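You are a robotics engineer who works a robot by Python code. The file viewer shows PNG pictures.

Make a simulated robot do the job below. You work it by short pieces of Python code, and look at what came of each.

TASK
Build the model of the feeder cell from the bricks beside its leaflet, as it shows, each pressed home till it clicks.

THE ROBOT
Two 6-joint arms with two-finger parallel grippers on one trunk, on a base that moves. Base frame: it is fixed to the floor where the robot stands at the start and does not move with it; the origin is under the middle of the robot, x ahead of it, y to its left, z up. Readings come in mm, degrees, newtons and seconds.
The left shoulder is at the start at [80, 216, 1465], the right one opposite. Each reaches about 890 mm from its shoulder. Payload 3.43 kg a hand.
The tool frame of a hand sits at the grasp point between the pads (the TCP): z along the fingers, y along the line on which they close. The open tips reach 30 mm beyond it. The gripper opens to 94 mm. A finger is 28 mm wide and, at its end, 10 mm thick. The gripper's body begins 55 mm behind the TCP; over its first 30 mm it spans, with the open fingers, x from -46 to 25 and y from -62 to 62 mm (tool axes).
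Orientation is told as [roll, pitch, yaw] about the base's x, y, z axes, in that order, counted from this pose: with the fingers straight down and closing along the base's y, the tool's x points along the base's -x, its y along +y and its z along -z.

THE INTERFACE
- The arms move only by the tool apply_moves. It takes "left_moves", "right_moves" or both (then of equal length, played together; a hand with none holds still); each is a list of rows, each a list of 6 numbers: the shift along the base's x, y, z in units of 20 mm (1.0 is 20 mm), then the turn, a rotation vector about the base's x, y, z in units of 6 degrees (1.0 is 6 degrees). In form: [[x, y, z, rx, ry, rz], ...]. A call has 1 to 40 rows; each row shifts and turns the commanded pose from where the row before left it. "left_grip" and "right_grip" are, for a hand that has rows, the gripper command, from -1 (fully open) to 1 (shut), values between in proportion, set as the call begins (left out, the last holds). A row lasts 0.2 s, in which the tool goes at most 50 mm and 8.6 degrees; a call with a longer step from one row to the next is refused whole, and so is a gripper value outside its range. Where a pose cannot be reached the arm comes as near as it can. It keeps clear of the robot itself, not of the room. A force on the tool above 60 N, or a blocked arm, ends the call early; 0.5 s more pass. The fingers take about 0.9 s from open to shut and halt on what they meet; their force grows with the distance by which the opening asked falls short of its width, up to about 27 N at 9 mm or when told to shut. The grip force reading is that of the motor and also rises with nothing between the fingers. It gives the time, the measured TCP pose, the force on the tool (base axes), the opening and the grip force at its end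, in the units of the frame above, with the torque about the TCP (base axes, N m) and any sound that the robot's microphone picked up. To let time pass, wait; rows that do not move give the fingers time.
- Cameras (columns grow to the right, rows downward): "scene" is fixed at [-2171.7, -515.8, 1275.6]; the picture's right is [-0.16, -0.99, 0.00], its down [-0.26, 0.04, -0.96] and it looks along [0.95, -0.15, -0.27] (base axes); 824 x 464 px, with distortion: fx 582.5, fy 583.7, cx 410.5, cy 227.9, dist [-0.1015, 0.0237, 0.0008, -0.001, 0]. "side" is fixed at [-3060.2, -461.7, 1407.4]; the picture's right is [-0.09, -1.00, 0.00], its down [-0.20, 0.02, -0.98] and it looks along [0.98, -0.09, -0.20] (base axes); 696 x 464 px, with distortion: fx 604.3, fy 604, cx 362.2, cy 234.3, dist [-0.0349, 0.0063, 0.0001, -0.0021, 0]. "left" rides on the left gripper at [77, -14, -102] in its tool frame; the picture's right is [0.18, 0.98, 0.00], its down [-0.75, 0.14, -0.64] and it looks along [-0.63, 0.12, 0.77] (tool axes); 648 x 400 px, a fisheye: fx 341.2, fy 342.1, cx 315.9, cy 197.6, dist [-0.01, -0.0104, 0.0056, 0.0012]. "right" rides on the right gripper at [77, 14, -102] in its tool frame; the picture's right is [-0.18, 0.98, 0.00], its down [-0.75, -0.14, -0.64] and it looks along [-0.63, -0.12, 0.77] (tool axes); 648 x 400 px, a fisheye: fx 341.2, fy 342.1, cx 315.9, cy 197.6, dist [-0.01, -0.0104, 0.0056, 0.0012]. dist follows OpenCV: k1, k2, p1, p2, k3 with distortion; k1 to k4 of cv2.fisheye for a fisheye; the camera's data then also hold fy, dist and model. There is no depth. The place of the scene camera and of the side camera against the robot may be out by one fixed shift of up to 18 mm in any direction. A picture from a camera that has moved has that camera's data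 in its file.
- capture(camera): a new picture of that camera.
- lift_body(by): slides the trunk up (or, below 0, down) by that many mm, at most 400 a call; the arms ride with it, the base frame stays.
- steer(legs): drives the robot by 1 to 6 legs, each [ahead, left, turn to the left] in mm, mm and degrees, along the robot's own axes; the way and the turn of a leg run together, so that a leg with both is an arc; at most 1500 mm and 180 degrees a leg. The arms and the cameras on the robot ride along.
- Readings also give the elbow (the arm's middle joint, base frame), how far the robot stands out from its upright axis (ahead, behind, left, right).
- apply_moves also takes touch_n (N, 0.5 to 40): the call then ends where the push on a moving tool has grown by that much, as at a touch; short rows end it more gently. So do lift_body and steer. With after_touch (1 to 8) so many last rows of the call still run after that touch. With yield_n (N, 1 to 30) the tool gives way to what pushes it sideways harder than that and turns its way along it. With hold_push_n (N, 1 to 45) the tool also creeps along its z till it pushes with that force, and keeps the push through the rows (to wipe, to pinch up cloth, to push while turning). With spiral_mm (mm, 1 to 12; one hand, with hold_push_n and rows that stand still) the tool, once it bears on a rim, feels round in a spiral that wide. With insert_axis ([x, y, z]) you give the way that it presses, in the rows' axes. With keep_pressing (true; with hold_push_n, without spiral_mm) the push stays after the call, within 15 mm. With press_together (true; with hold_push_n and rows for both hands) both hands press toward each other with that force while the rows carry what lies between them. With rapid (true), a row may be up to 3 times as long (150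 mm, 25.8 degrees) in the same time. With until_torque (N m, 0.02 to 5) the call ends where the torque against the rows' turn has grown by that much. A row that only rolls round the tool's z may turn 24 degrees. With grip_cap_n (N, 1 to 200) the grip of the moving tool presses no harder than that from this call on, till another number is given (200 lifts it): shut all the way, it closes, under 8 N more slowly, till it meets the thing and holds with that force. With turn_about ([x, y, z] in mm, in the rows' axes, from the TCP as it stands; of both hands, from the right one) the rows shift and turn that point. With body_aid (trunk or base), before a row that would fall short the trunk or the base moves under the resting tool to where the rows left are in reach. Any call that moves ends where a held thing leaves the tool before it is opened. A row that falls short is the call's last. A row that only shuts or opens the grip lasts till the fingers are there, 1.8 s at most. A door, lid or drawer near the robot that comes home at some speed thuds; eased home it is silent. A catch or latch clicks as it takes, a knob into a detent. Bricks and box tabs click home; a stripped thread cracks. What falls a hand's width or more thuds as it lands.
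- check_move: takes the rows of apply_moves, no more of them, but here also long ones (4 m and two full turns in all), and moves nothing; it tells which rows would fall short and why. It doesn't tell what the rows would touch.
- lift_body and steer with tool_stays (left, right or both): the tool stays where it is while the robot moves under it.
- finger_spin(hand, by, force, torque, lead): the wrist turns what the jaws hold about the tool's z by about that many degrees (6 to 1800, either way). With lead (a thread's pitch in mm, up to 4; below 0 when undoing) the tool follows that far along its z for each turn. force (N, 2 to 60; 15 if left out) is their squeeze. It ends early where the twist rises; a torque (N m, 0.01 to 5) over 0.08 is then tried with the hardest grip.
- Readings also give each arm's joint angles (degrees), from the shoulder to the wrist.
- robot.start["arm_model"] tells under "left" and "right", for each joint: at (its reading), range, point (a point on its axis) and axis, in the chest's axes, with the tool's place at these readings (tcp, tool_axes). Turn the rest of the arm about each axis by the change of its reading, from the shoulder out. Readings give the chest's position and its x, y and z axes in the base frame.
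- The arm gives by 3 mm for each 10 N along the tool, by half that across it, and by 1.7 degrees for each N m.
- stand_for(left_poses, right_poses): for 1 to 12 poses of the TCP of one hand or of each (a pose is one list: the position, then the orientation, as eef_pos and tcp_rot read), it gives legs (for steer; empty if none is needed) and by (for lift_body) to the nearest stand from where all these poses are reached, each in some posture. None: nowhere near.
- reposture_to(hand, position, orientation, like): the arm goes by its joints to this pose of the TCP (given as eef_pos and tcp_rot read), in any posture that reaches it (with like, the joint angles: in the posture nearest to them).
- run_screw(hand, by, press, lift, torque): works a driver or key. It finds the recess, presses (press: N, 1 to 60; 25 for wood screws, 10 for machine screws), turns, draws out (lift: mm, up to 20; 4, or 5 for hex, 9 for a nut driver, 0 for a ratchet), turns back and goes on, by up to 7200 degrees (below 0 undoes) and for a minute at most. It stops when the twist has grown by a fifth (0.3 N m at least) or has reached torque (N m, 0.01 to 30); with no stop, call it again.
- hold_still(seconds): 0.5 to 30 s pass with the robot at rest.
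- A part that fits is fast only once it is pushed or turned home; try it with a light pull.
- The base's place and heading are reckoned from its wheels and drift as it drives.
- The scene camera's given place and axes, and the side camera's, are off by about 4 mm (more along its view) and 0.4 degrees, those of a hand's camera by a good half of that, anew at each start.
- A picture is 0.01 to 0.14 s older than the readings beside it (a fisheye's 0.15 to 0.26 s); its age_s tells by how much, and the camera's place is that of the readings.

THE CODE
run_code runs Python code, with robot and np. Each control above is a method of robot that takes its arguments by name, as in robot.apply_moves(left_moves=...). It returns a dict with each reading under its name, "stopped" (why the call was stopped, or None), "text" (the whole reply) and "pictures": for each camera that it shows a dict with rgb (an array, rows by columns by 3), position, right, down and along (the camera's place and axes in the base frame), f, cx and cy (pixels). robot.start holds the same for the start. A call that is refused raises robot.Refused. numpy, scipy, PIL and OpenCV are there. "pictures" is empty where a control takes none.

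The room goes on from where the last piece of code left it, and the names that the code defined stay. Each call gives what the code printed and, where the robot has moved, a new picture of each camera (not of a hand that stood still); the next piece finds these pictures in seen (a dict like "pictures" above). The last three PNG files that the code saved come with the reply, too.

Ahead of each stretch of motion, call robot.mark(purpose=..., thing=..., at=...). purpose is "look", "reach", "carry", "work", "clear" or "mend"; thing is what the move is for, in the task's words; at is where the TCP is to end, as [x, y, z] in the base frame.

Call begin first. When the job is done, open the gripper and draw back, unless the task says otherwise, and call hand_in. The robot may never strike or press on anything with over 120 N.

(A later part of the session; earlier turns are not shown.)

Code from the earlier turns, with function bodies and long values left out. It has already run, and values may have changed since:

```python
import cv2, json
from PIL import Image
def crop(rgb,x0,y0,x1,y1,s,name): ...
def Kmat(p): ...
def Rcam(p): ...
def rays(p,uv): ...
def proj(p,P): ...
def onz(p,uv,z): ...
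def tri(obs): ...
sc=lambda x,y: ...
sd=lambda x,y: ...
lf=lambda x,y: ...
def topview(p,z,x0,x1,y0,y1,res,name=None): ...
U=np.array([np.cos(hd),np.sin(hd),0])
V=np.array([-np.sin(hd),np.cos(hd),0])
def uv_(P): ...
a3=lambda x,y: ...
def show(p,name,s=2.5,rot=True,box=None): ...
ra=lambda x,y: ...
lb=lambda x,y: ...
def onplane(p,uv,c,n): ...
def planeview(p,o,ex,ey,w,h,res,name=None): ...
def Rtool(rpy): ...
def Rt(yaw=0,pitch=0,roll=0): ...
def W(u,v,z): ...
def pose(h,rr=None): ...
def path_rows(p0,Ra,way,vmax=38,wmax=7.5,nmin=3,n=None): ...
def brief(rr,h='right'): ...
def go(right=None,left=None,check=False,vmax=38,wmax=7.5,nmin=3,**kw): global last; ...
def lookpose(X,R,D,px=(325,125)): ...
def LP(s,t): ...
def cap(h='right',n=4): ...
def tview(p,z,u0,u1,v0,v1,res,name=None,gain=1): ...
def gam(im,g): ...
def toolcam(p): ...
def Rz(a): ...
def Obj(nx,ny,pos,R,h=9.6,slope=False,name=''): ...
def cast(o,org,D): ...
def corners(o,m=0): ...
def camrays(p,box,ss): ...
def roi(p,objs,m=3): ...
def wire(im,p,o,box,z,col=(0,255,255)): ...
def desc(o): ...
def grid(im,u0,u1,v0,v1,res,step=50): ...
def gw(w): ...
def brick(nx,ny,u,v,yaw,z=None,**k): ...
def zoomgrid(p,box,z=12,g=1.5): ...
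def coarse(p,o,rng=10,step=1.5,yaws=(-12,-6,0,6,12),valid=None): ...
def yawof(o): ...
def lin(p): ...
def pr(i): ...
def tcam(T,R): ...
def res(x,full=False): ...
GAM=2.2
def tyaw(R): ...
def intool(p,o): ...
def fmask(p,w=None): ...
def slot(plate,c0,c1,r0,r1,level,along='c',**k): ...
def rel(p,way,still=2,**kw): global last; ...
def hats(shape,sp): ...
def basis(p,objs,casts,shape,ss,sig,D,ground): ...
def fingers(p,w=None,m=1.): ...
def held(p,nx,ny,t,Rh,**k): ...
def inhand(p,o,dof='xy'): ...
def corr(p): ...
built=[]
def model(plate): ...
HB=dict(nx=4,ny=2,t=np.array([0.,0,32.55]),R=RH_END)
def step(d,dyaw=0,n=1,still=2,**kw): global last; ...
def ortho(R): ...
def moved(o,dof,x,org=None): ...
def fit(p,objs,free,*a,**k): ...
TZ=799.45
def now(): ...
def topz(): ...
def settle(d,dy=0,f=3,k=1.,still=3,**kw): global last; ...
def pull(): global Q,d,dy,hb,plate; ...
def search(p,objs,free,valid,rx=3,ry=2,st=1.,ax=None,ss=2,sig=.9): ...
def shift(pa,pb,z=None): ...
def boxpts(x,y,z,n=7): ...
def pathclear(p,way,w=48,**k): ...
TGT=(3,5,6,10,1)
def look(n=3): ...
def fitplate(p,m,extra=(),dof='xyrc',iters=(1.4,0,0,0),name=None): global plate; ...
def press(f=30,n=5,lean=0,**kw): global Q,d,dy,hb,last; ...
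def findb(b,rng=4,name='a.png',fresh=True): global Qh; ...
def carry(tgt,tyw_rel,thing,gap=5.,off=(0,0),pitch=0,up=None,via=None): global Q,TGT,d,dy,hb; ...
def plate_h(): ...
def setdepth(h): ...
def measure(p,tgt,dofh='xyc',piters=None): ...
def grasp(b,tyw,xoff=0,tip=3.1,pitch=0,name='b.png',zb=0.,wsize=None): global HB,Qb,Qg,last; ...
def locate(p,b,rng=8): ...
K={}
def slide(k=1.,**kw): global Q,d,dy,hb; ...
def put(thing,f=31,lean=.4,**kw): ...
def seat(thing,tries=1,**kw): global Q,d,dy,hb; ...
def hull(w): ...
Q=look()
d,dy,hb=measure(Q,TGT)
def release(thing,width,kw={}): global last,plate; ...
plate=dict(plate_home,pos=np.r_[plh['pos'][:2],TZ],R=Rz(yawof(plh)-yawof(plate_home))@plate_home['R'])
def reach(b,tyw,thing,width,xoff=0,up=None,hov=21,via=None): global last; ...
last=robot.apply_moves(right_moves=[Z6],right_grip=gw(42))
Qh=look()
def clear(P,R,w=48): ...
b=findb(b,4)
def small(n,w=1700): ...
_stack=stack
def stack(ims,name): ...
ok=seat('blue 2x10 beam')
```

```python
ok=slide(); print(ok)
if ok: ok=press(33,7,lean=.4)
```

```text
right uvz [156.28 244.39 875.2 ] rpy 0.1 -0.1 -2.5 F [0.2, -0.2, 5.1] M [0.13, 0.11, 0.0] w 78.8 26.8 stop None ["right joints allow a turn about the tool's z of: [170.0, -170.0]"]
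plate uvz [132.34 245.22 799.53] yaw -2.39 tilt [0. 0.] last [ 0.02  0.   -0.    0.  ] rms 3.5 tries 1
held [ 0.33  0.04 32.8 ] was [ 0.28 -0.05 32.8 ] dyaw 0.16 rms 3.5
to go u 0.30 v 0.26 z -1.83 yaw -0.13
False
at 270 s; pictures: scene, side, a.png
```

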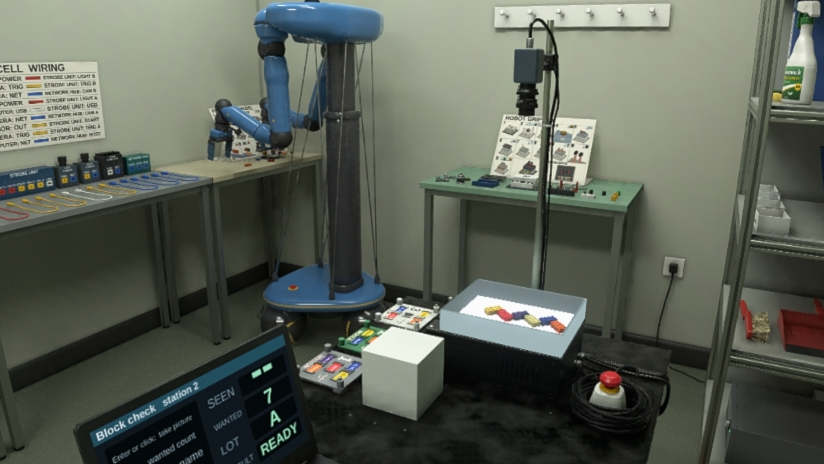

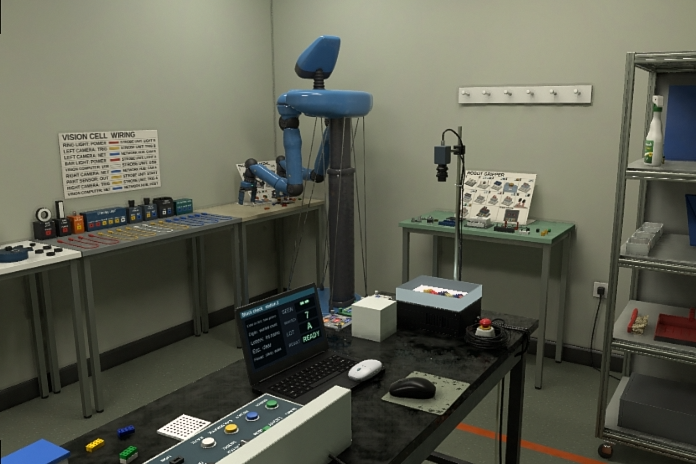

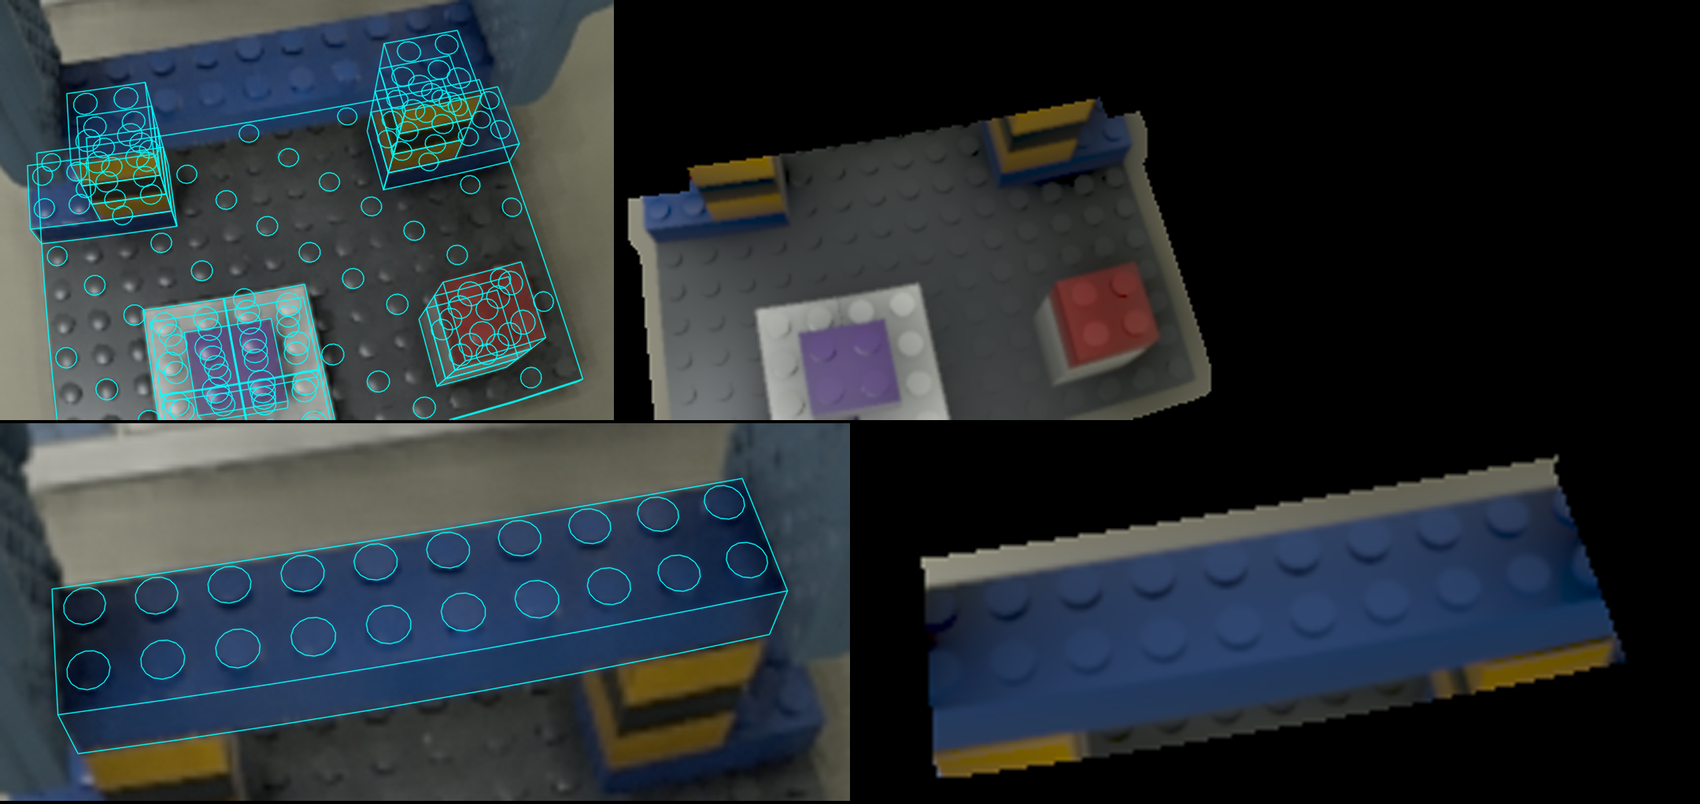

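```python
for nm,p_ in (('grasp',Qg),('now',Q),('now2',look())):
    m=fmask(p_); h0=held(p_,10,2,HB['t'],HB['R'])
    ex=model(plate) if nm!='grasp' else []
    for dof in ('xyrc','xyrabc'):
        o,i=fit(p_,ex+[h0],[len(ex)],dof,valid=m,iters=(1,0,0,0))
        print(nm,dof,desc(o[-1]),intool(p_,o[-1])[0],'sd',i['sd'],'rms %.1f'%i['rms'])
p_=look(); m=fmask(p_)
o,i=fit(p_,model(plate)+[dict(hb,mask=True)],list(range(len(built)+1)),'xyrabc',valid=m,iters=(0,0,0),ss=2); print(desc(o[0]),i['sd'])
im=gam(lin(p_),1.6*GAM)[80:185,205:435][::-1,::-1]
Image.fromarray(np.ascontiguousarray(im)).resize((230*7,105*7),Image.BICUBIC).save('b.png')
```

```text
grasp xyrc uvz [124.89 426.93 798.23] yaw -2.21 tilt [-0.03 -0.29] [-0.17 -0.12 33.59] sd [0.03 0.03 0.21 0.05] rms 4.2
grasp xyrabc uvz [124.84 426.92 798.41] yaw -2.33 tilt [-0.43 -0.09] [-0.12 -0.14 33.42] sd [0.05 0.05 0.21 0.27 0.28 0.18] rms 4.2
now xyrc uvz [156.07 243.95 842.9 ] yaw -2.26 tilt [-0.11 -0.07] [ 0.28  0.03 32.87] sd [0.02 0.02 0.13 0.03] rms 3.5
now xyrabc uvz [156.33 243.97 842.75] yaw -2.01 tilt [-1.41 -0.37] [ 0.02  0.06 33.02] sd [0.03 0.03 0.14 0.15 0.18 0.11] rms 3.5
now2 xyrc uvz [156.08 243.95 842.89] yaw -2.26 tilt [-0.11 -0.07] [ 0.27  0.03 32.87] sd [0.02 0.02 0.13 0.03] rms 3.4
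now2 xyrabc uvz [156.37 243.95 842.7 ] yaw -2.06 tilt [-1.45 -0.28] [-0.02  0.05 33.06] sd [0.03 0.03 0.14 0.15 0.18 0.11] rms 3.4
uvz [132.38 245.17 799.58] yaw -2.38 tilt [-0.1   0.14] [0.02 0.01 0.04 0.03 0.04 0.01]
at 270 s; pictures: b.png
```

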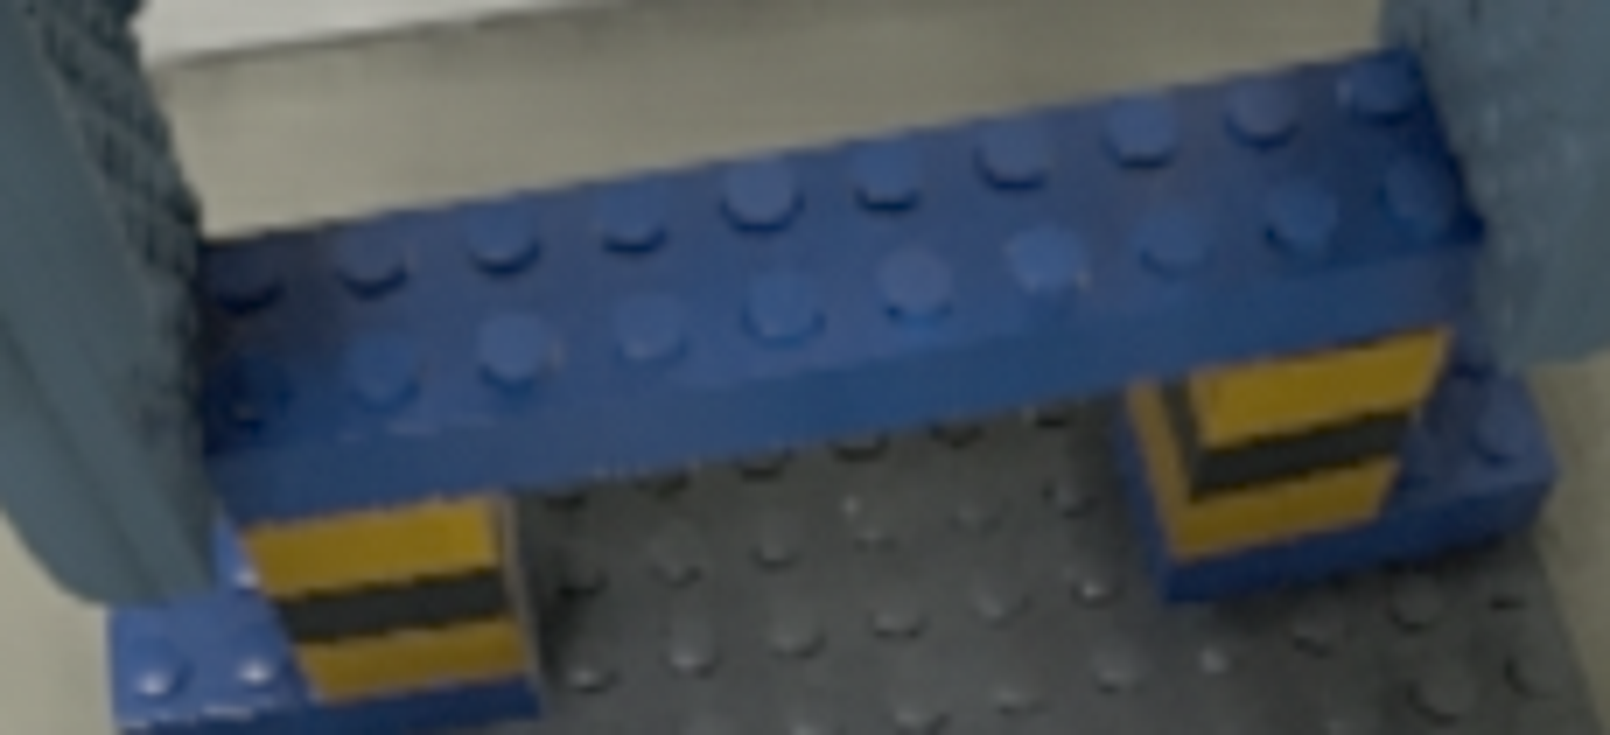

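```python
ok=slide(k=.8); print(ok)
if ok: ok=press(33,7,lean=.4)
```

```text
right uvz [156.29 244.53 875.3 ] rpy 0.1 -0.2 -2.4 F [0.2, -0.7, 4.9] M [0.09, 0.1, 0.03] w 78.8 27.4 stop None ["right joints allow a turn about the tool's z of: [170.0, -170.0]"]
plate uvz [132.25 245.33 799.6 ] yaw -2.40 tilt [0. 0.] last [ 0.02  0.   -0.05  0.  ] rms 3.2 tries 1
held [ 0.33  0.08 32.8 ] was [ 0.28 -0.05 32.8 ] dyaw 0.15 rms 3.3
to go u 0.16 v 0.28 z -1.85 yaw -0.15
True
right uvz [155.8  244.02 874.4 ] rpy 0.2 -0.2 -2.2 F [1.1, -4.8, 33.2] M [0.06, 0.38, 0.01] w 78.9 27.2 stop None ["right joints allow a turn about the tool's z of: [170.0, -170.0]"]
right uvz [156.12 244.27 874.7 ] rpy 0.1 -0.1 -2.2 F [-0.4, -0.7, 1.9] M [0.11, 0.15, 0.04] w 78.9 27.1 stop None ["right joints allow a turn about the tool's z of: [170.0, -170.0]"]
plate uvz [132.17 245.11 799.68] yaw -2.25 tilt [0. 0.] last [ 0.01 -0.   -0.03  0.01] rms 3.4 tries 1
held [ 0.17 -0.04 32.8 ] was [ 0.28 -0.05 32.8 ] dyaw -0.08 rms 3.4
to go u -0.16 v 0.18 z -1.22 yaw 0.10
no click
at 274 s; pictures: scene, side, a.png
```

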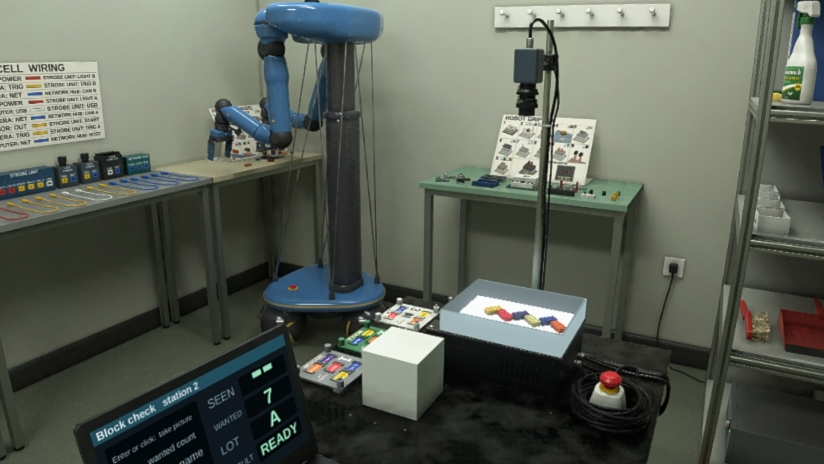

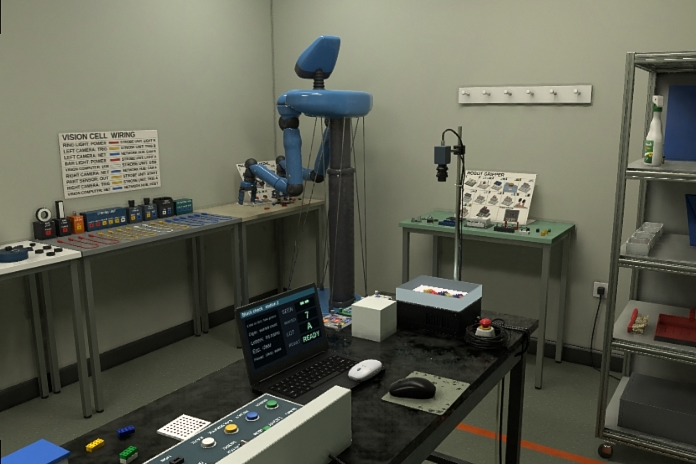

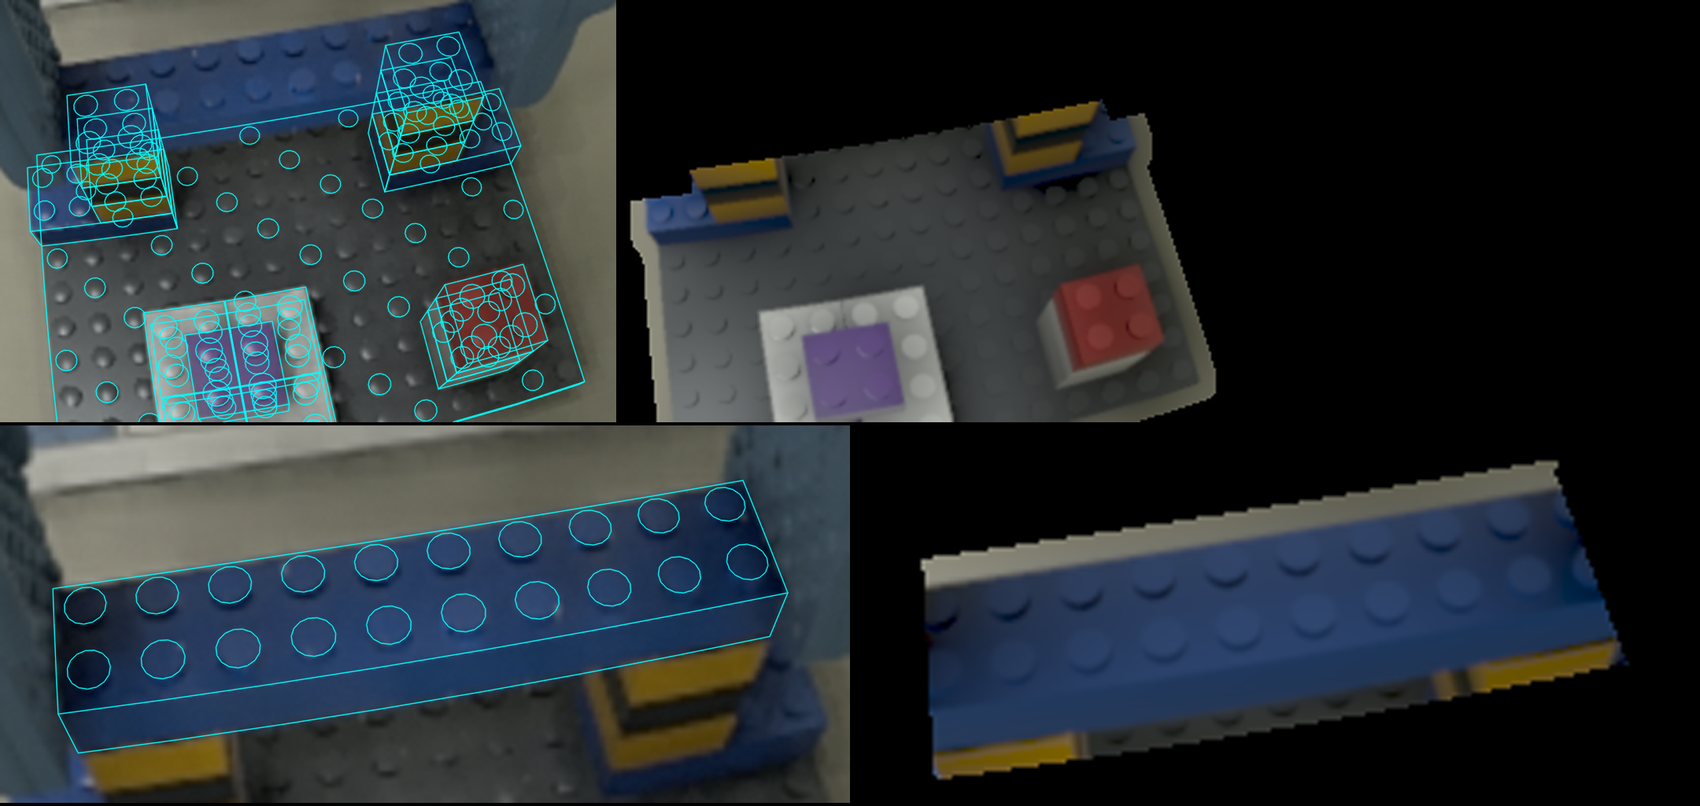

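```python
from scipy.ndimage import map_coordinates
def gaps(ps,c0s=(2,10),lev=3):
    out=[]
    for c0 in c0s:
        s_=slot(plate,c0,c0+2,1,3,0); zs=np.arange(2,50,.05); pr_=0
        for p_ in ps:
            L=lin(p_); ye=L[...,0]-L[...,2]*.3
            for x in np.linspace(-4.5,4.5,10):
                fd=-(plate['R'][:,1] if plate['R'][:,1]@U>0 else -plate['R'][:,1])
                P=s_['pos']+plate['R'][:,0]*x+fd*7.9+np.outer(zs,[0,0,1]); q=proj(p_,P)
                pr_=pr_+map_coordinates(ye,[q[:,1],q[:,0]],order=3)
        pr_=pr_/len(ps)/10; E=[]
        for zc,sg in ((9.6,1),(19.2,-1),(28.8,1),(39.2,-1)):
            lo=np.interp(zc-sg*4.5,zs,pr_); hi=np.interp(zc+sg*4.2,zs,pr_); I=(np.abs(zs-zc)<4)
            y=pr_[I]; z=zs[I]; k=np.argmin(np.abs(y-(lo+hi)/2)); E.append(z[k])
        out.append(np.array(E)-[9.6,19.2,28.8,38.4]); print('pillar',c0,'edges',out[-1],'excess %.2f'%(out[-1][3]-out[-1][1]))
    return out
ps=[look() for _ in range(3)]
gaps(ps); gaps([p_])
m=fmask(ps[0])
o,i=fit(ps[0],model(plate)+[hb],[len(built)+1],'xyrabc',valid=m,iters=(1,0,0,0)); print(desc(o[-1]),intool(ps[0],o[-1])[0])
```

```text
pillar 2 edges [0.85 0.65 1.05 0.85] excess 0.20
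pillar 10 edges [ 0.6 -0.   0.6  0.2] excess 0.20
pillar 2 edges [1.45 1.2  1.4  1.25] excess 0.05
pillar 10 edges [0.9  0.1  0.55 0.1 ] excess -0.00
uvz [157.28 243.7  841.28] yaw -2.71 tilt [-1.76  0.67] [-0.81 -0.29 34.01]
at 274 s; pictures: none, as the robot has not moved
```

```python
def prof(ps,c0,xs=np.linspace(-4.5,4.5,10)):
    s_=slot(plate,c0,c0+2,1,3,0); zs=np.arange(22,52,.1); pr_=0
    fd=-(plate['R'][:,1] if plate['R'][:,1]@U>0 else -plate['R'][:,1])
    for p_ in ps:
        L=lin(p_)
        for x in xs:
            P=s_['pos']+plate['R'][:,0]*x+fd*7.9+np.outer(zs,[0,0,1]); q=proj(p_,P)
            pr_=pr_+np.stack([map_coordinates(L[...,c],[q[:,1],q[:,0]],order=3) for c in range(3)],1)
    return zs,pr_/len(ps)/len(xs)
def plotp(list_):
    ims=[]
    for zs,pr_ in list_:
        im=np.full((300,1200,3),255,np.uint8)
        for z in range(22,52,1): cv2.line(im,(int((z-22)*40),0),(int((z-22)*40),300),(225,225,225) if z%5 else (150,150,150),1); cv2.putText(im,str(z),(int((z-22)*40),295),0,.4,(0,0,0))
        for c,col in enumerate(((255,0,0),(0,160,0),(0,0,255))):
            cv2.polylines(im,[np.stack([(zs-22)*40,280-pr_[:,c]/pr_.max()*270],1).astype(np.int32)],False,col,2)
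        ims.append(im)
    Image.fromarray(np.vstack(ims)).save('c.png')
plotp([prof(ps,2),prof(ps,10),prof([p_],2),prof([p_],10)])
im=gam(np.mean([lin(x) for x in ps],0),1.6*GAM)[80:185,205:435][::-1,::-1]
Image.fromarray(np.ascontiguousarray(im)).resize((230*7,105*7),Image.BICUBIC).save('b.png')
```

```text
at 274 s; pictures: c.png, b.png
```

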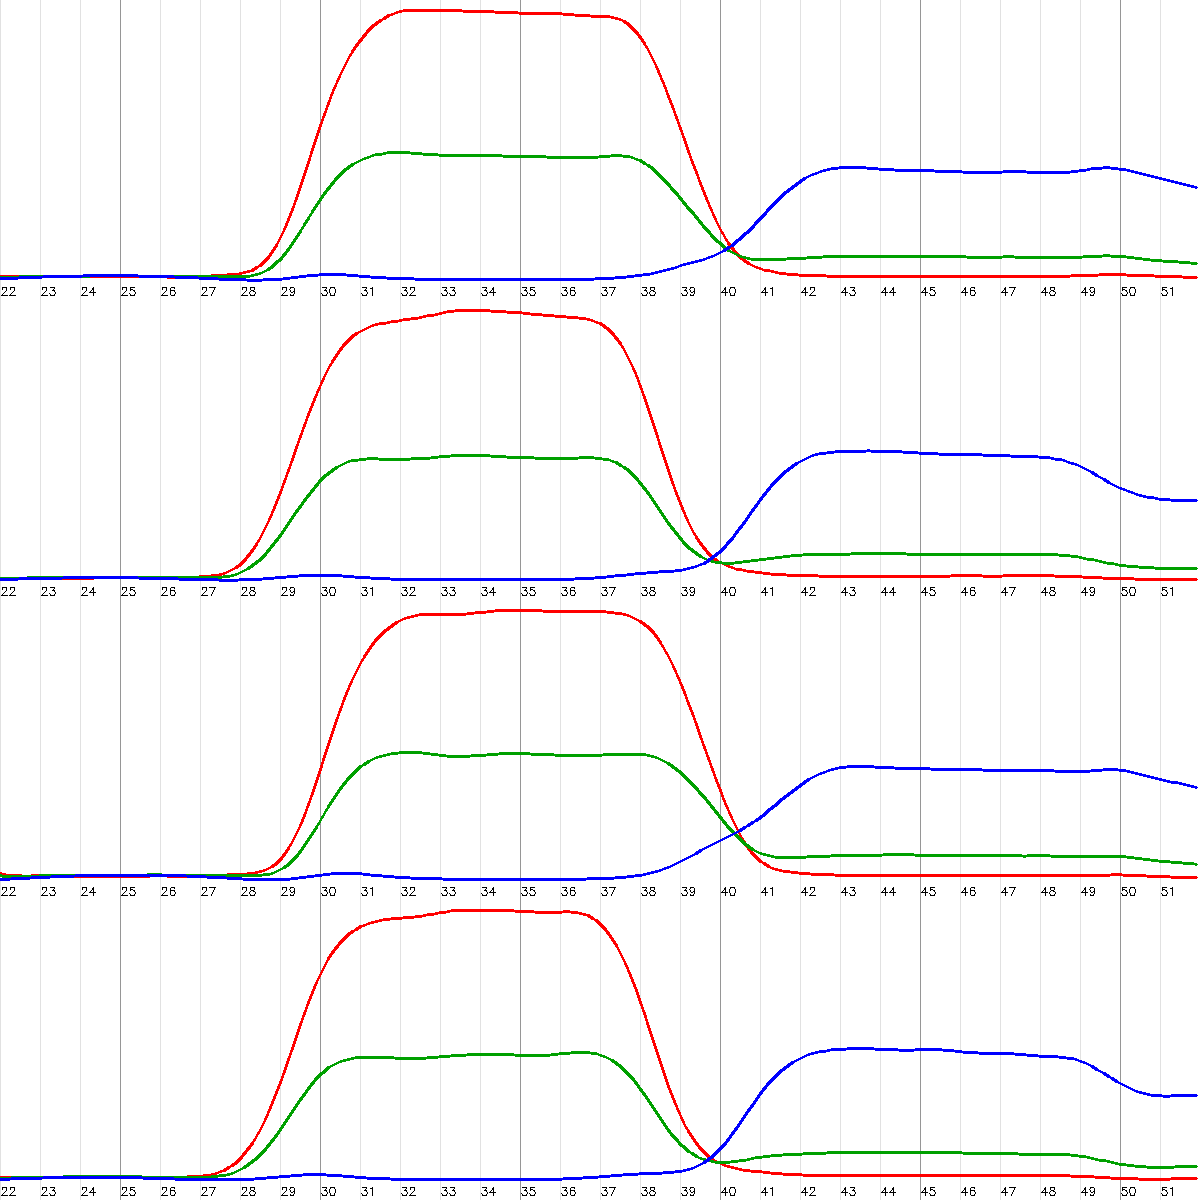

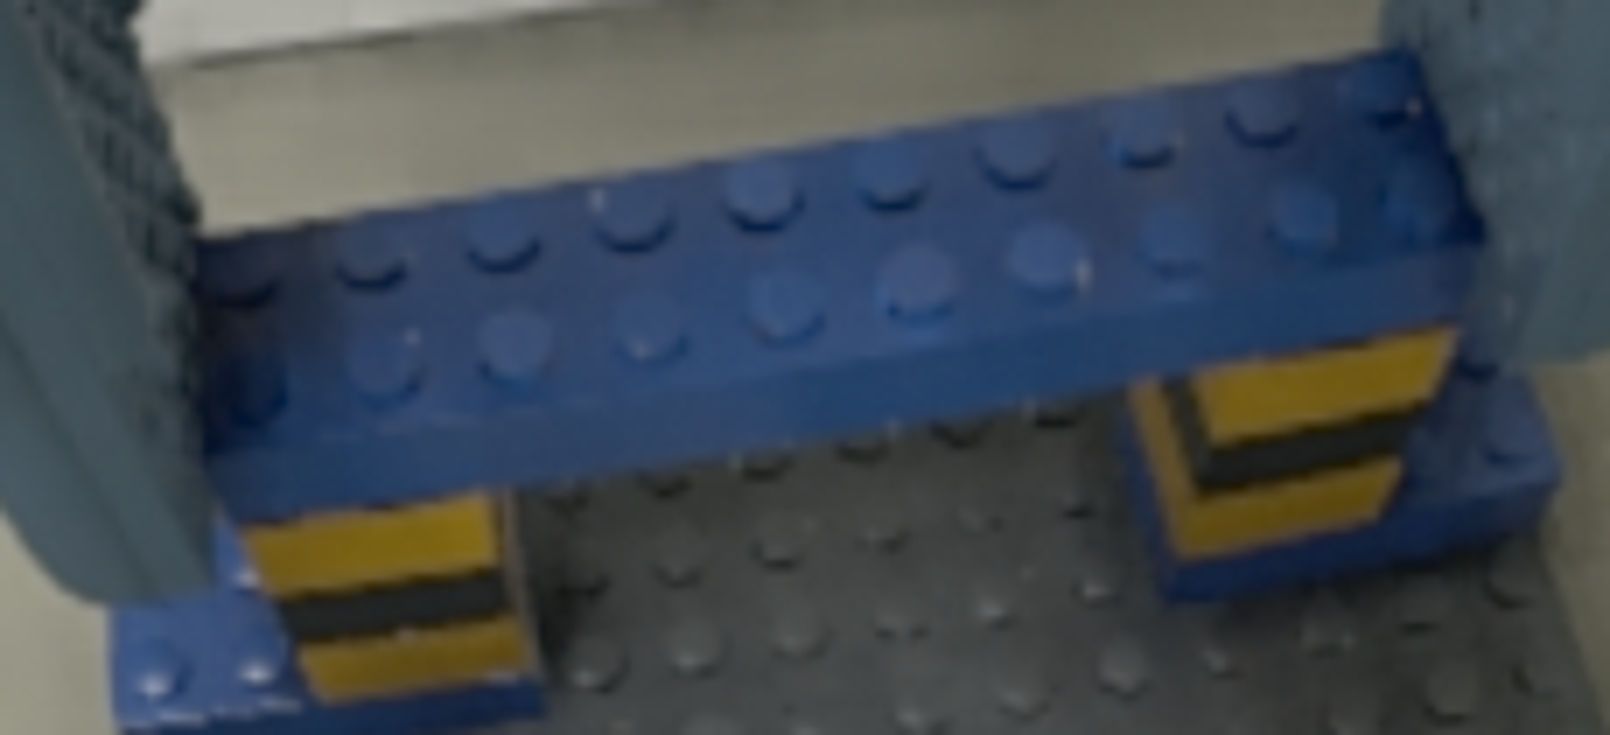

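```python
def roll(p_): z=-p_['tR'][:,2]; return np.degrees([z@U,z@V])
for nm,p_1 in (('hover',Qh),('before closing',Qb),('grasp',Qg)):
    m=fmask(p_1); ms=model(dict(plate,pos=np.r_[plate['pos'][:2],TZ])); fr=list(range(len(ms)))
    o,i=fit(p_1,ms,fr,'xyc',valid=m,iters=(3,2.5,2,1.4,1,0,0),ss=2)
    o2,i2=fit(p_1,o,fr,'xyrabc',valid=m,iters=(1,0,0,0),ss=2)
    print(nm,'hand tilt',roll(p_1),desc(o[0]),'rms %.1f'%i['rms'],'|',desc(o2[0]),'rms %.1f'%i2['rms'])
for nm,p_1 in (('now',ps[0]),('pre',p_)):
    print(nm,'hand tilt',roll(p_1)); locate(p_1,K['green'],3); locate(p_1,K['slope'],3)
    m=fmask(p_1); ms=model(plate); fr=list(range(len(ms)))
    o2,i2=fit(p_1,ms+[dict(hb,mask=True)],fr,'xyrabc',valid=m,iters=(1,0,0,0),ss=2); print(desc(o2[0]))
print(last['right_mean force'],last['right_moment'])
def prof2(ps,c0):
    s_=slot(plate,c0,c0+2,1,3,0); zs=np.arange(22,52,.1); pr_=0
    fd=-(plate['R'][:,1] if plate['R'][:,1]@U>0 else -plate['R'][:,1])
    for p_ in ps:
        L=lin(p_)
        for x in np.linspace(-4.5,4.5,10):
            P=s_['pos']+plate['R'][:,0]*x+fd*7.9+np.outer(zs-20,[0,0,1]); q=proj(p_,P)
            pr_=pr_+np.stack([map_coordinates(L[...,c],[q[:,1],q[:,0]],order=3) for c in range(3)],1)
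    return zs,pr_
plotp([prof2(ps,2),prof2(ps,10)])
```

```text
hover hand tilt [-0.3   0.19] uvz [131.57 247.02 799.45] yaw -2.44 tilt [0. 0.] rms 3.3 | uvz [132.2  245.6  798.26] yaw -2.43 tilt [ 0.06 -0.24] rms 2.8
before closing hand tilt [ 0.29 -0.04] uvz [132.33 246.72 799.45] yaw -2.36 tilt [0. 0.] rms 3.1 | uvz [132.8 245.6 798.6] yaw -2.38 tilt [ 0.06 -0.12] rms 2.8
grasp hand tilt [-0.03 -0.29] uvz [132.19 245.9  799.45] yaw -2.38 tilt [0. 0.] rms 3.1 | uvz [132.68 244.78 798.54] yaw -2.44 tilt [ 0.1 -0.2] rms 2.7
now hand tilt [-0.08 -0.04]
uvz [144.92  65.93 799.45] yaw -6.03 tilt [0. 0.] rms 1.9
uvz [164.28 106.41 799.45] yaw -5.68 tilt [0. 0.] rms 3.9
uvz [132.08 245.06 799.75] yaw -2.26 tilt [0.23 0.14]
pre hand tilt [-0.11 -0.06]
uvz [145.48  66.19 799.45] yaw -6.13 tilt [0. 0.] rms 2.1
uvz [164.83 106.36 799.45] yaw -6.34 tilt [0. 0.] rms 3.6
uvz [132.39 245.17 799.55] yaw -2.36 tilt [-0.11  0.09]
[0.17, -0.49, 3.39] [0.11, 0.15, 0.04]
at 274 s; pictures: c.png
```

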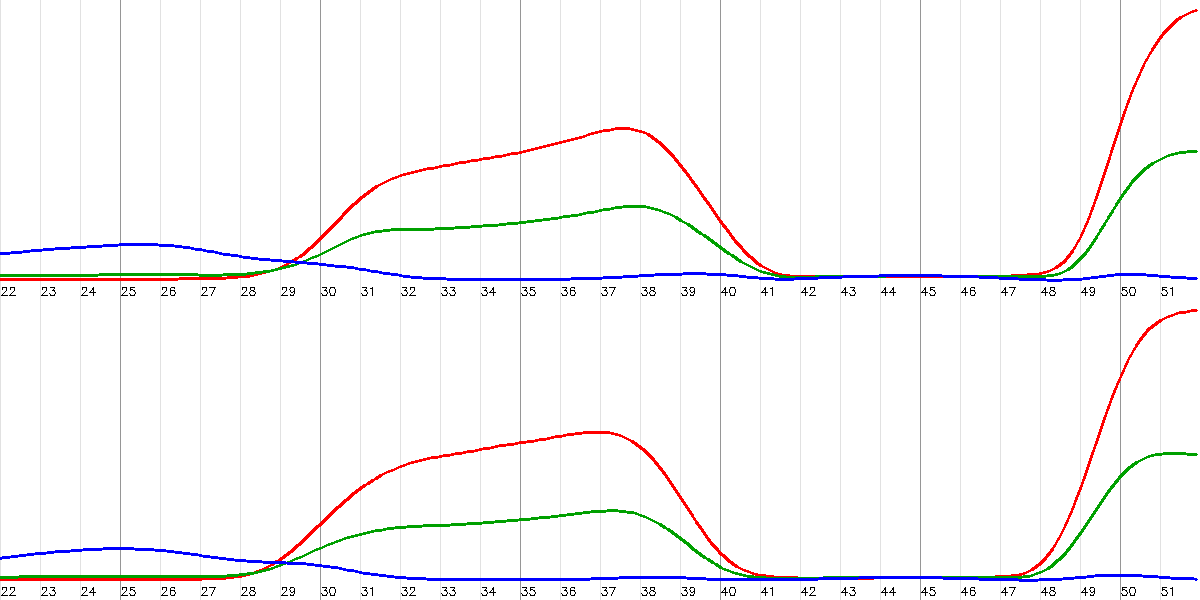

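```python
def gap2(n=3,ps=None):
    ps=ps or [look() for _ in range(n)]; out=[]
    for c0 in (2,10):
        zs,pr_=prof(ps,c0); r_=pr_[:,0]; b_=pr_[:,2]
        hi=np.interp(35,zs,r_); lo=np.interp(45,zs,r_); I=(zs>35)&(zs<46); zy=zs[I][np.argmin(np.abs(r_[I]-(hi+lo)/2))]
        hi=np.interp(45.5,zs,b_); lo=np.interp(35,zs,b_); zb_=zs[I][np.argmin(np.abs(b_[I]-(hi+lo)/2))]
        out.append(zb_-zy)
    print('gap left %.1f right %.1f'%tuple(out)); return out
def load():
    F=np.array(last.get('right_mean force',last['right_force'])); M=np.array(last['right_moment'])
    print('F %.1f, centre v %.0f mm'%(F[2],1000*(M@U-.033*(F@V))/max(F[2],1)))
gap2(ps=ps); gap2(ps=[p_])
settle(U*.45,-.55,f=4,still=3); load()
Q=look(); d,dy,hb=measure(Q,TGT); gap2()
```

```text
gap left 1.7 right 2.2
gap left 1.1 right 2.3
right uvz [155.91 243.72 875.2 ] rpy 0.1 -0.3 -2.8 F [0.8, -0.9, 5.2] M [0.0, 0.02, 0.04] w 78.9 27.0 stop None ["right joints allow a turn about the tool's z of: [170.0, -170.0]"]
F 4.0, centre v 5 mm
plate uvz [131.97 244.26 799.33] yaw -2.45 tilt [0. 0.] last [ 0.05 -0.01  0.04 -0.  ] rms 3.2 tries 1
held [ 0.18  0.01 32.8 ] was [ 0.28 -0.05 32.8 ] dyaw -0.09 rms 3.4
to go u -0.33 v 0.17 z -1.13 yaw 0.40
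gap left 2.2 right 2.2
at 275 s; pictures: scene, side, a.png
```

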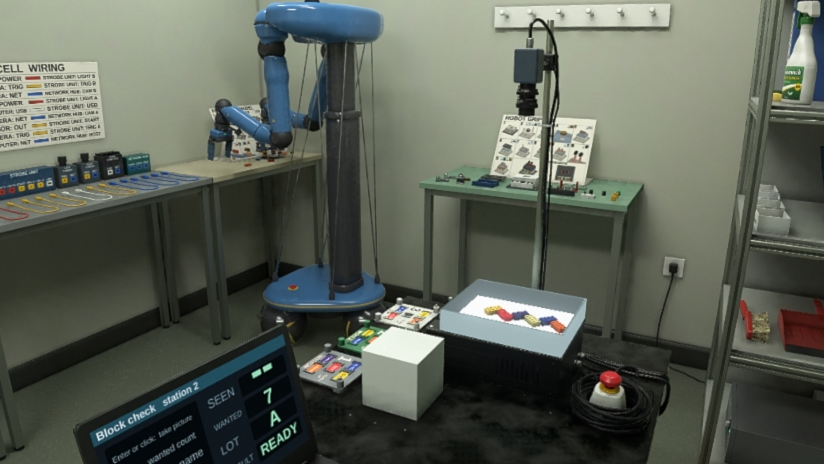

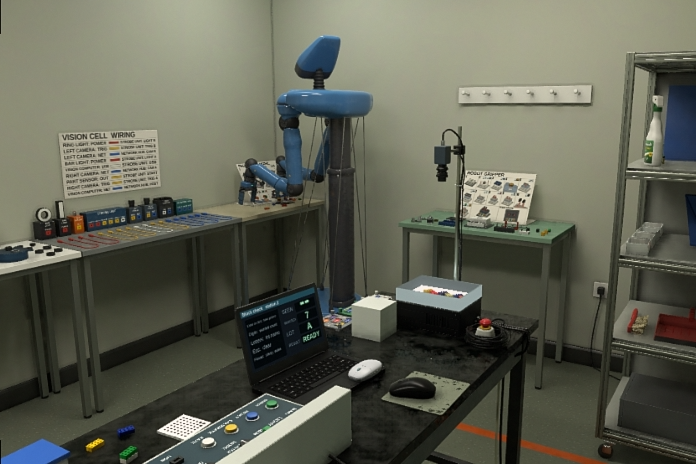

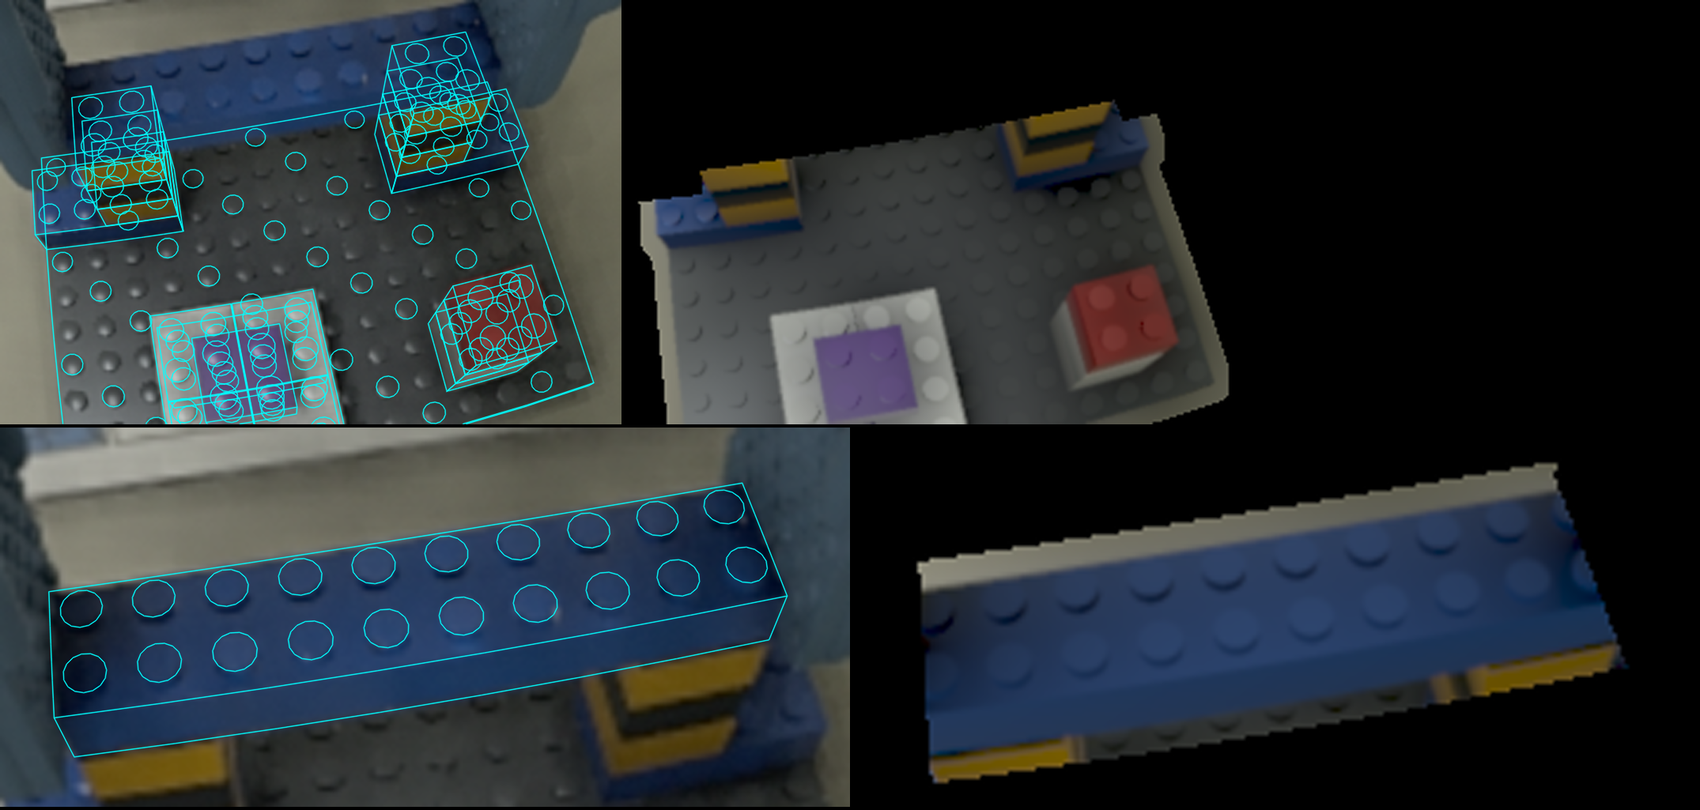

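```python
ok=press(35,7,lean=.4); load(); gap2()
```

```text
right uvz [157.43 243.39 874.2 ] rpy -0.1 -0.1 -2.7 F [-1.1, -6.7, 34.6] M [-0.08, 0.28, 0.09] w 78.9 27.0 stop None ["right joints allow a turn about the tool's z of: [170.0, -170.0]", 'heard: click']
right uvz [158.01 243.45 873.5 ] rpy -0.1 0.1 -2.7 F [0.2, -0.1, 1.9] M [0.09, 0.04, 0.02] w 78.8 26.7 stop None ["right joints allow a turn about the tool's z of: [170.0, -170.0]"]
plate uvz [133.49 245.35 800.17] yaw -2.38 tilt [0. 0.] last [-0.    0.02  0.02 -0.  ] rms 3.2 tries 1
held [ 0.17  0.   32.8 ] was [ 0.28 -0.05 32.8 ] dyaw -0.03 rms 3.3
to go u -0.43 v 0.11 z 0.22 yaw 0.37
CLICK
F 3.3, centre v 31 mm
gap left 0.2 right 1.1
at 277 s; pictures: scene, side, a.png
```

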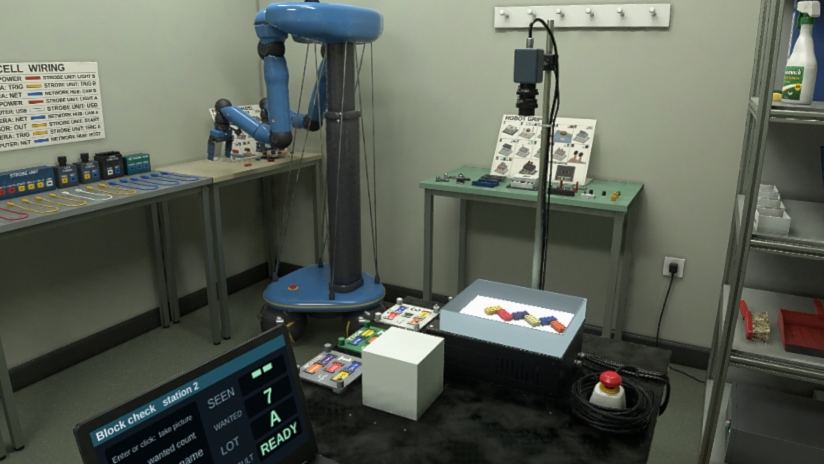

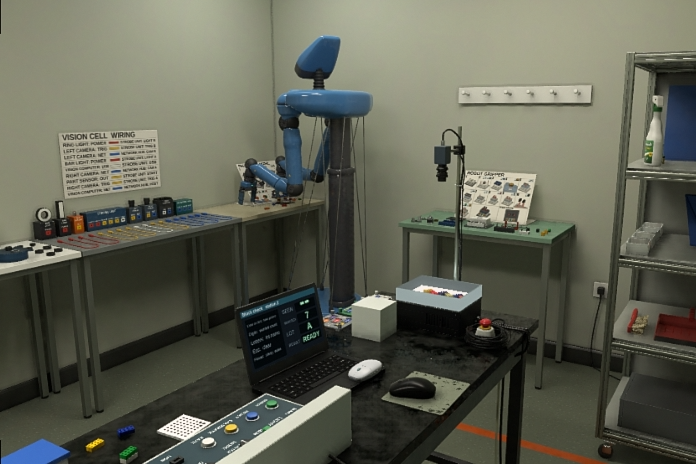

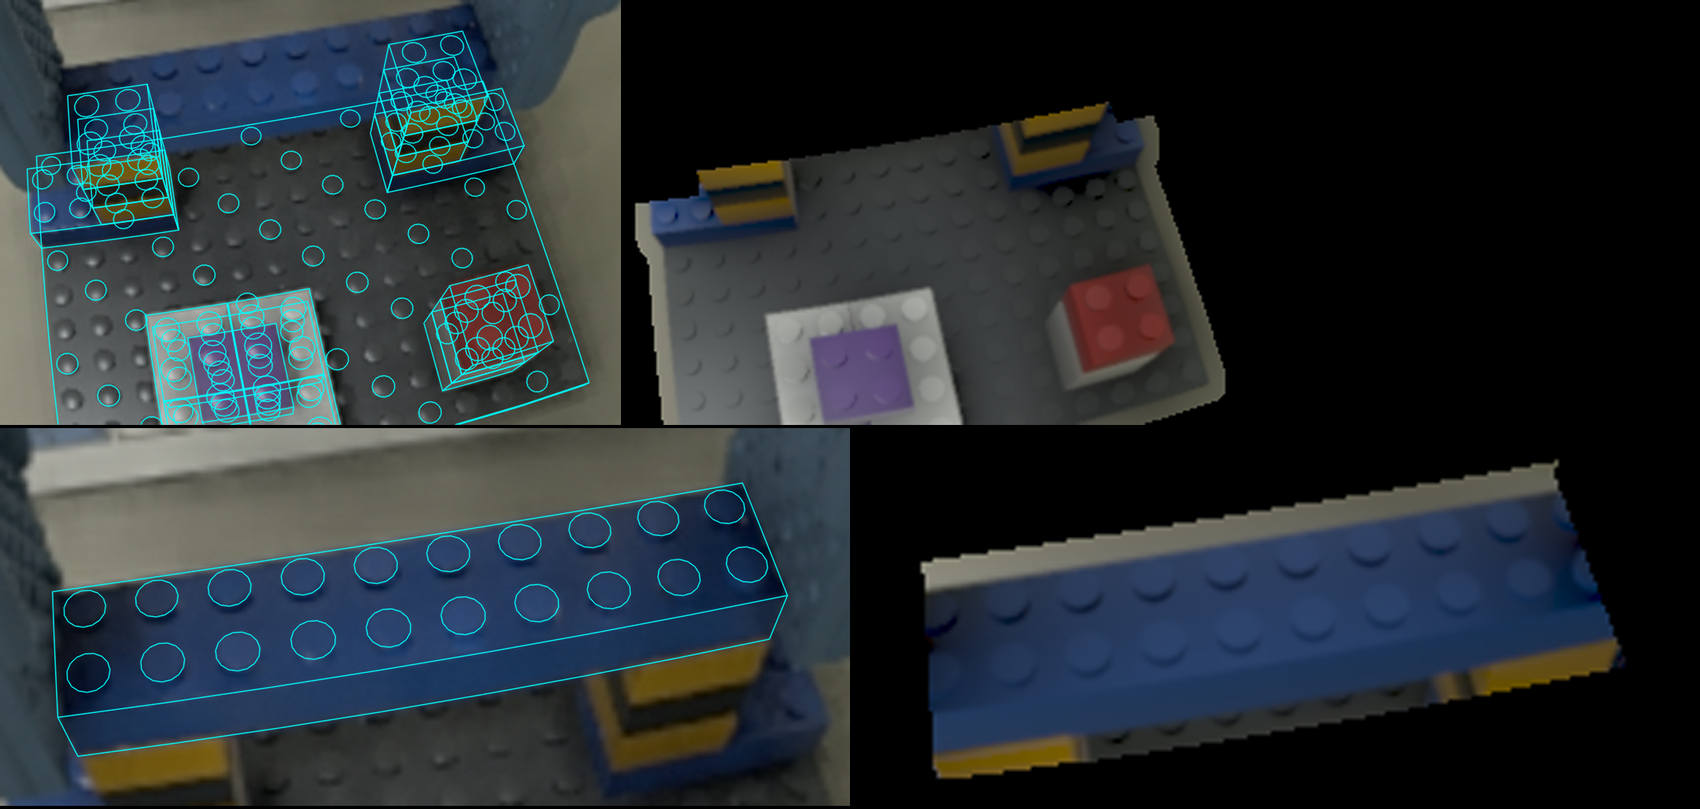

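```python
ps2=[look() for _ in range(4)]
plotp([prof(ps2,2),prof(ps2,10),prof(ps,2),prof(ps,10)])
im=gam(np.mean([lin(x) for x in ps2],0),1.6*GAM)[80:185,205:435][::-1,::-1]
Image.fromarray(np.ascontiguousarray(im)).resize((230*7,105*7),Image.BICUBIC).save('b.png')
print(last['text'][-400:])
```

```text
[2.0, 15.3, 0.0, 94.7, -0.1, -110.2, 0.2]
right_elbow: [802.7, -554.7, 1005.1]
right joints allow a turn about the tool's z of: [170.0, -170.0]
trunk travel left (down, up): [-676.0, 164.0]
robot x, y, heading: [498.8, -582.6, 51.8]
stands out: [569.0, 411.0, 366.0, 377.0]
chest position: [499.8, -582.7, 1343.8]
chest axes: [[0.618, 0.7862, 0.0], [-0.7862, 0.618, -0.0001], [-0.0001, 0.0001, 1.0]]
at 277 s; pictures: c.png, b.png
```

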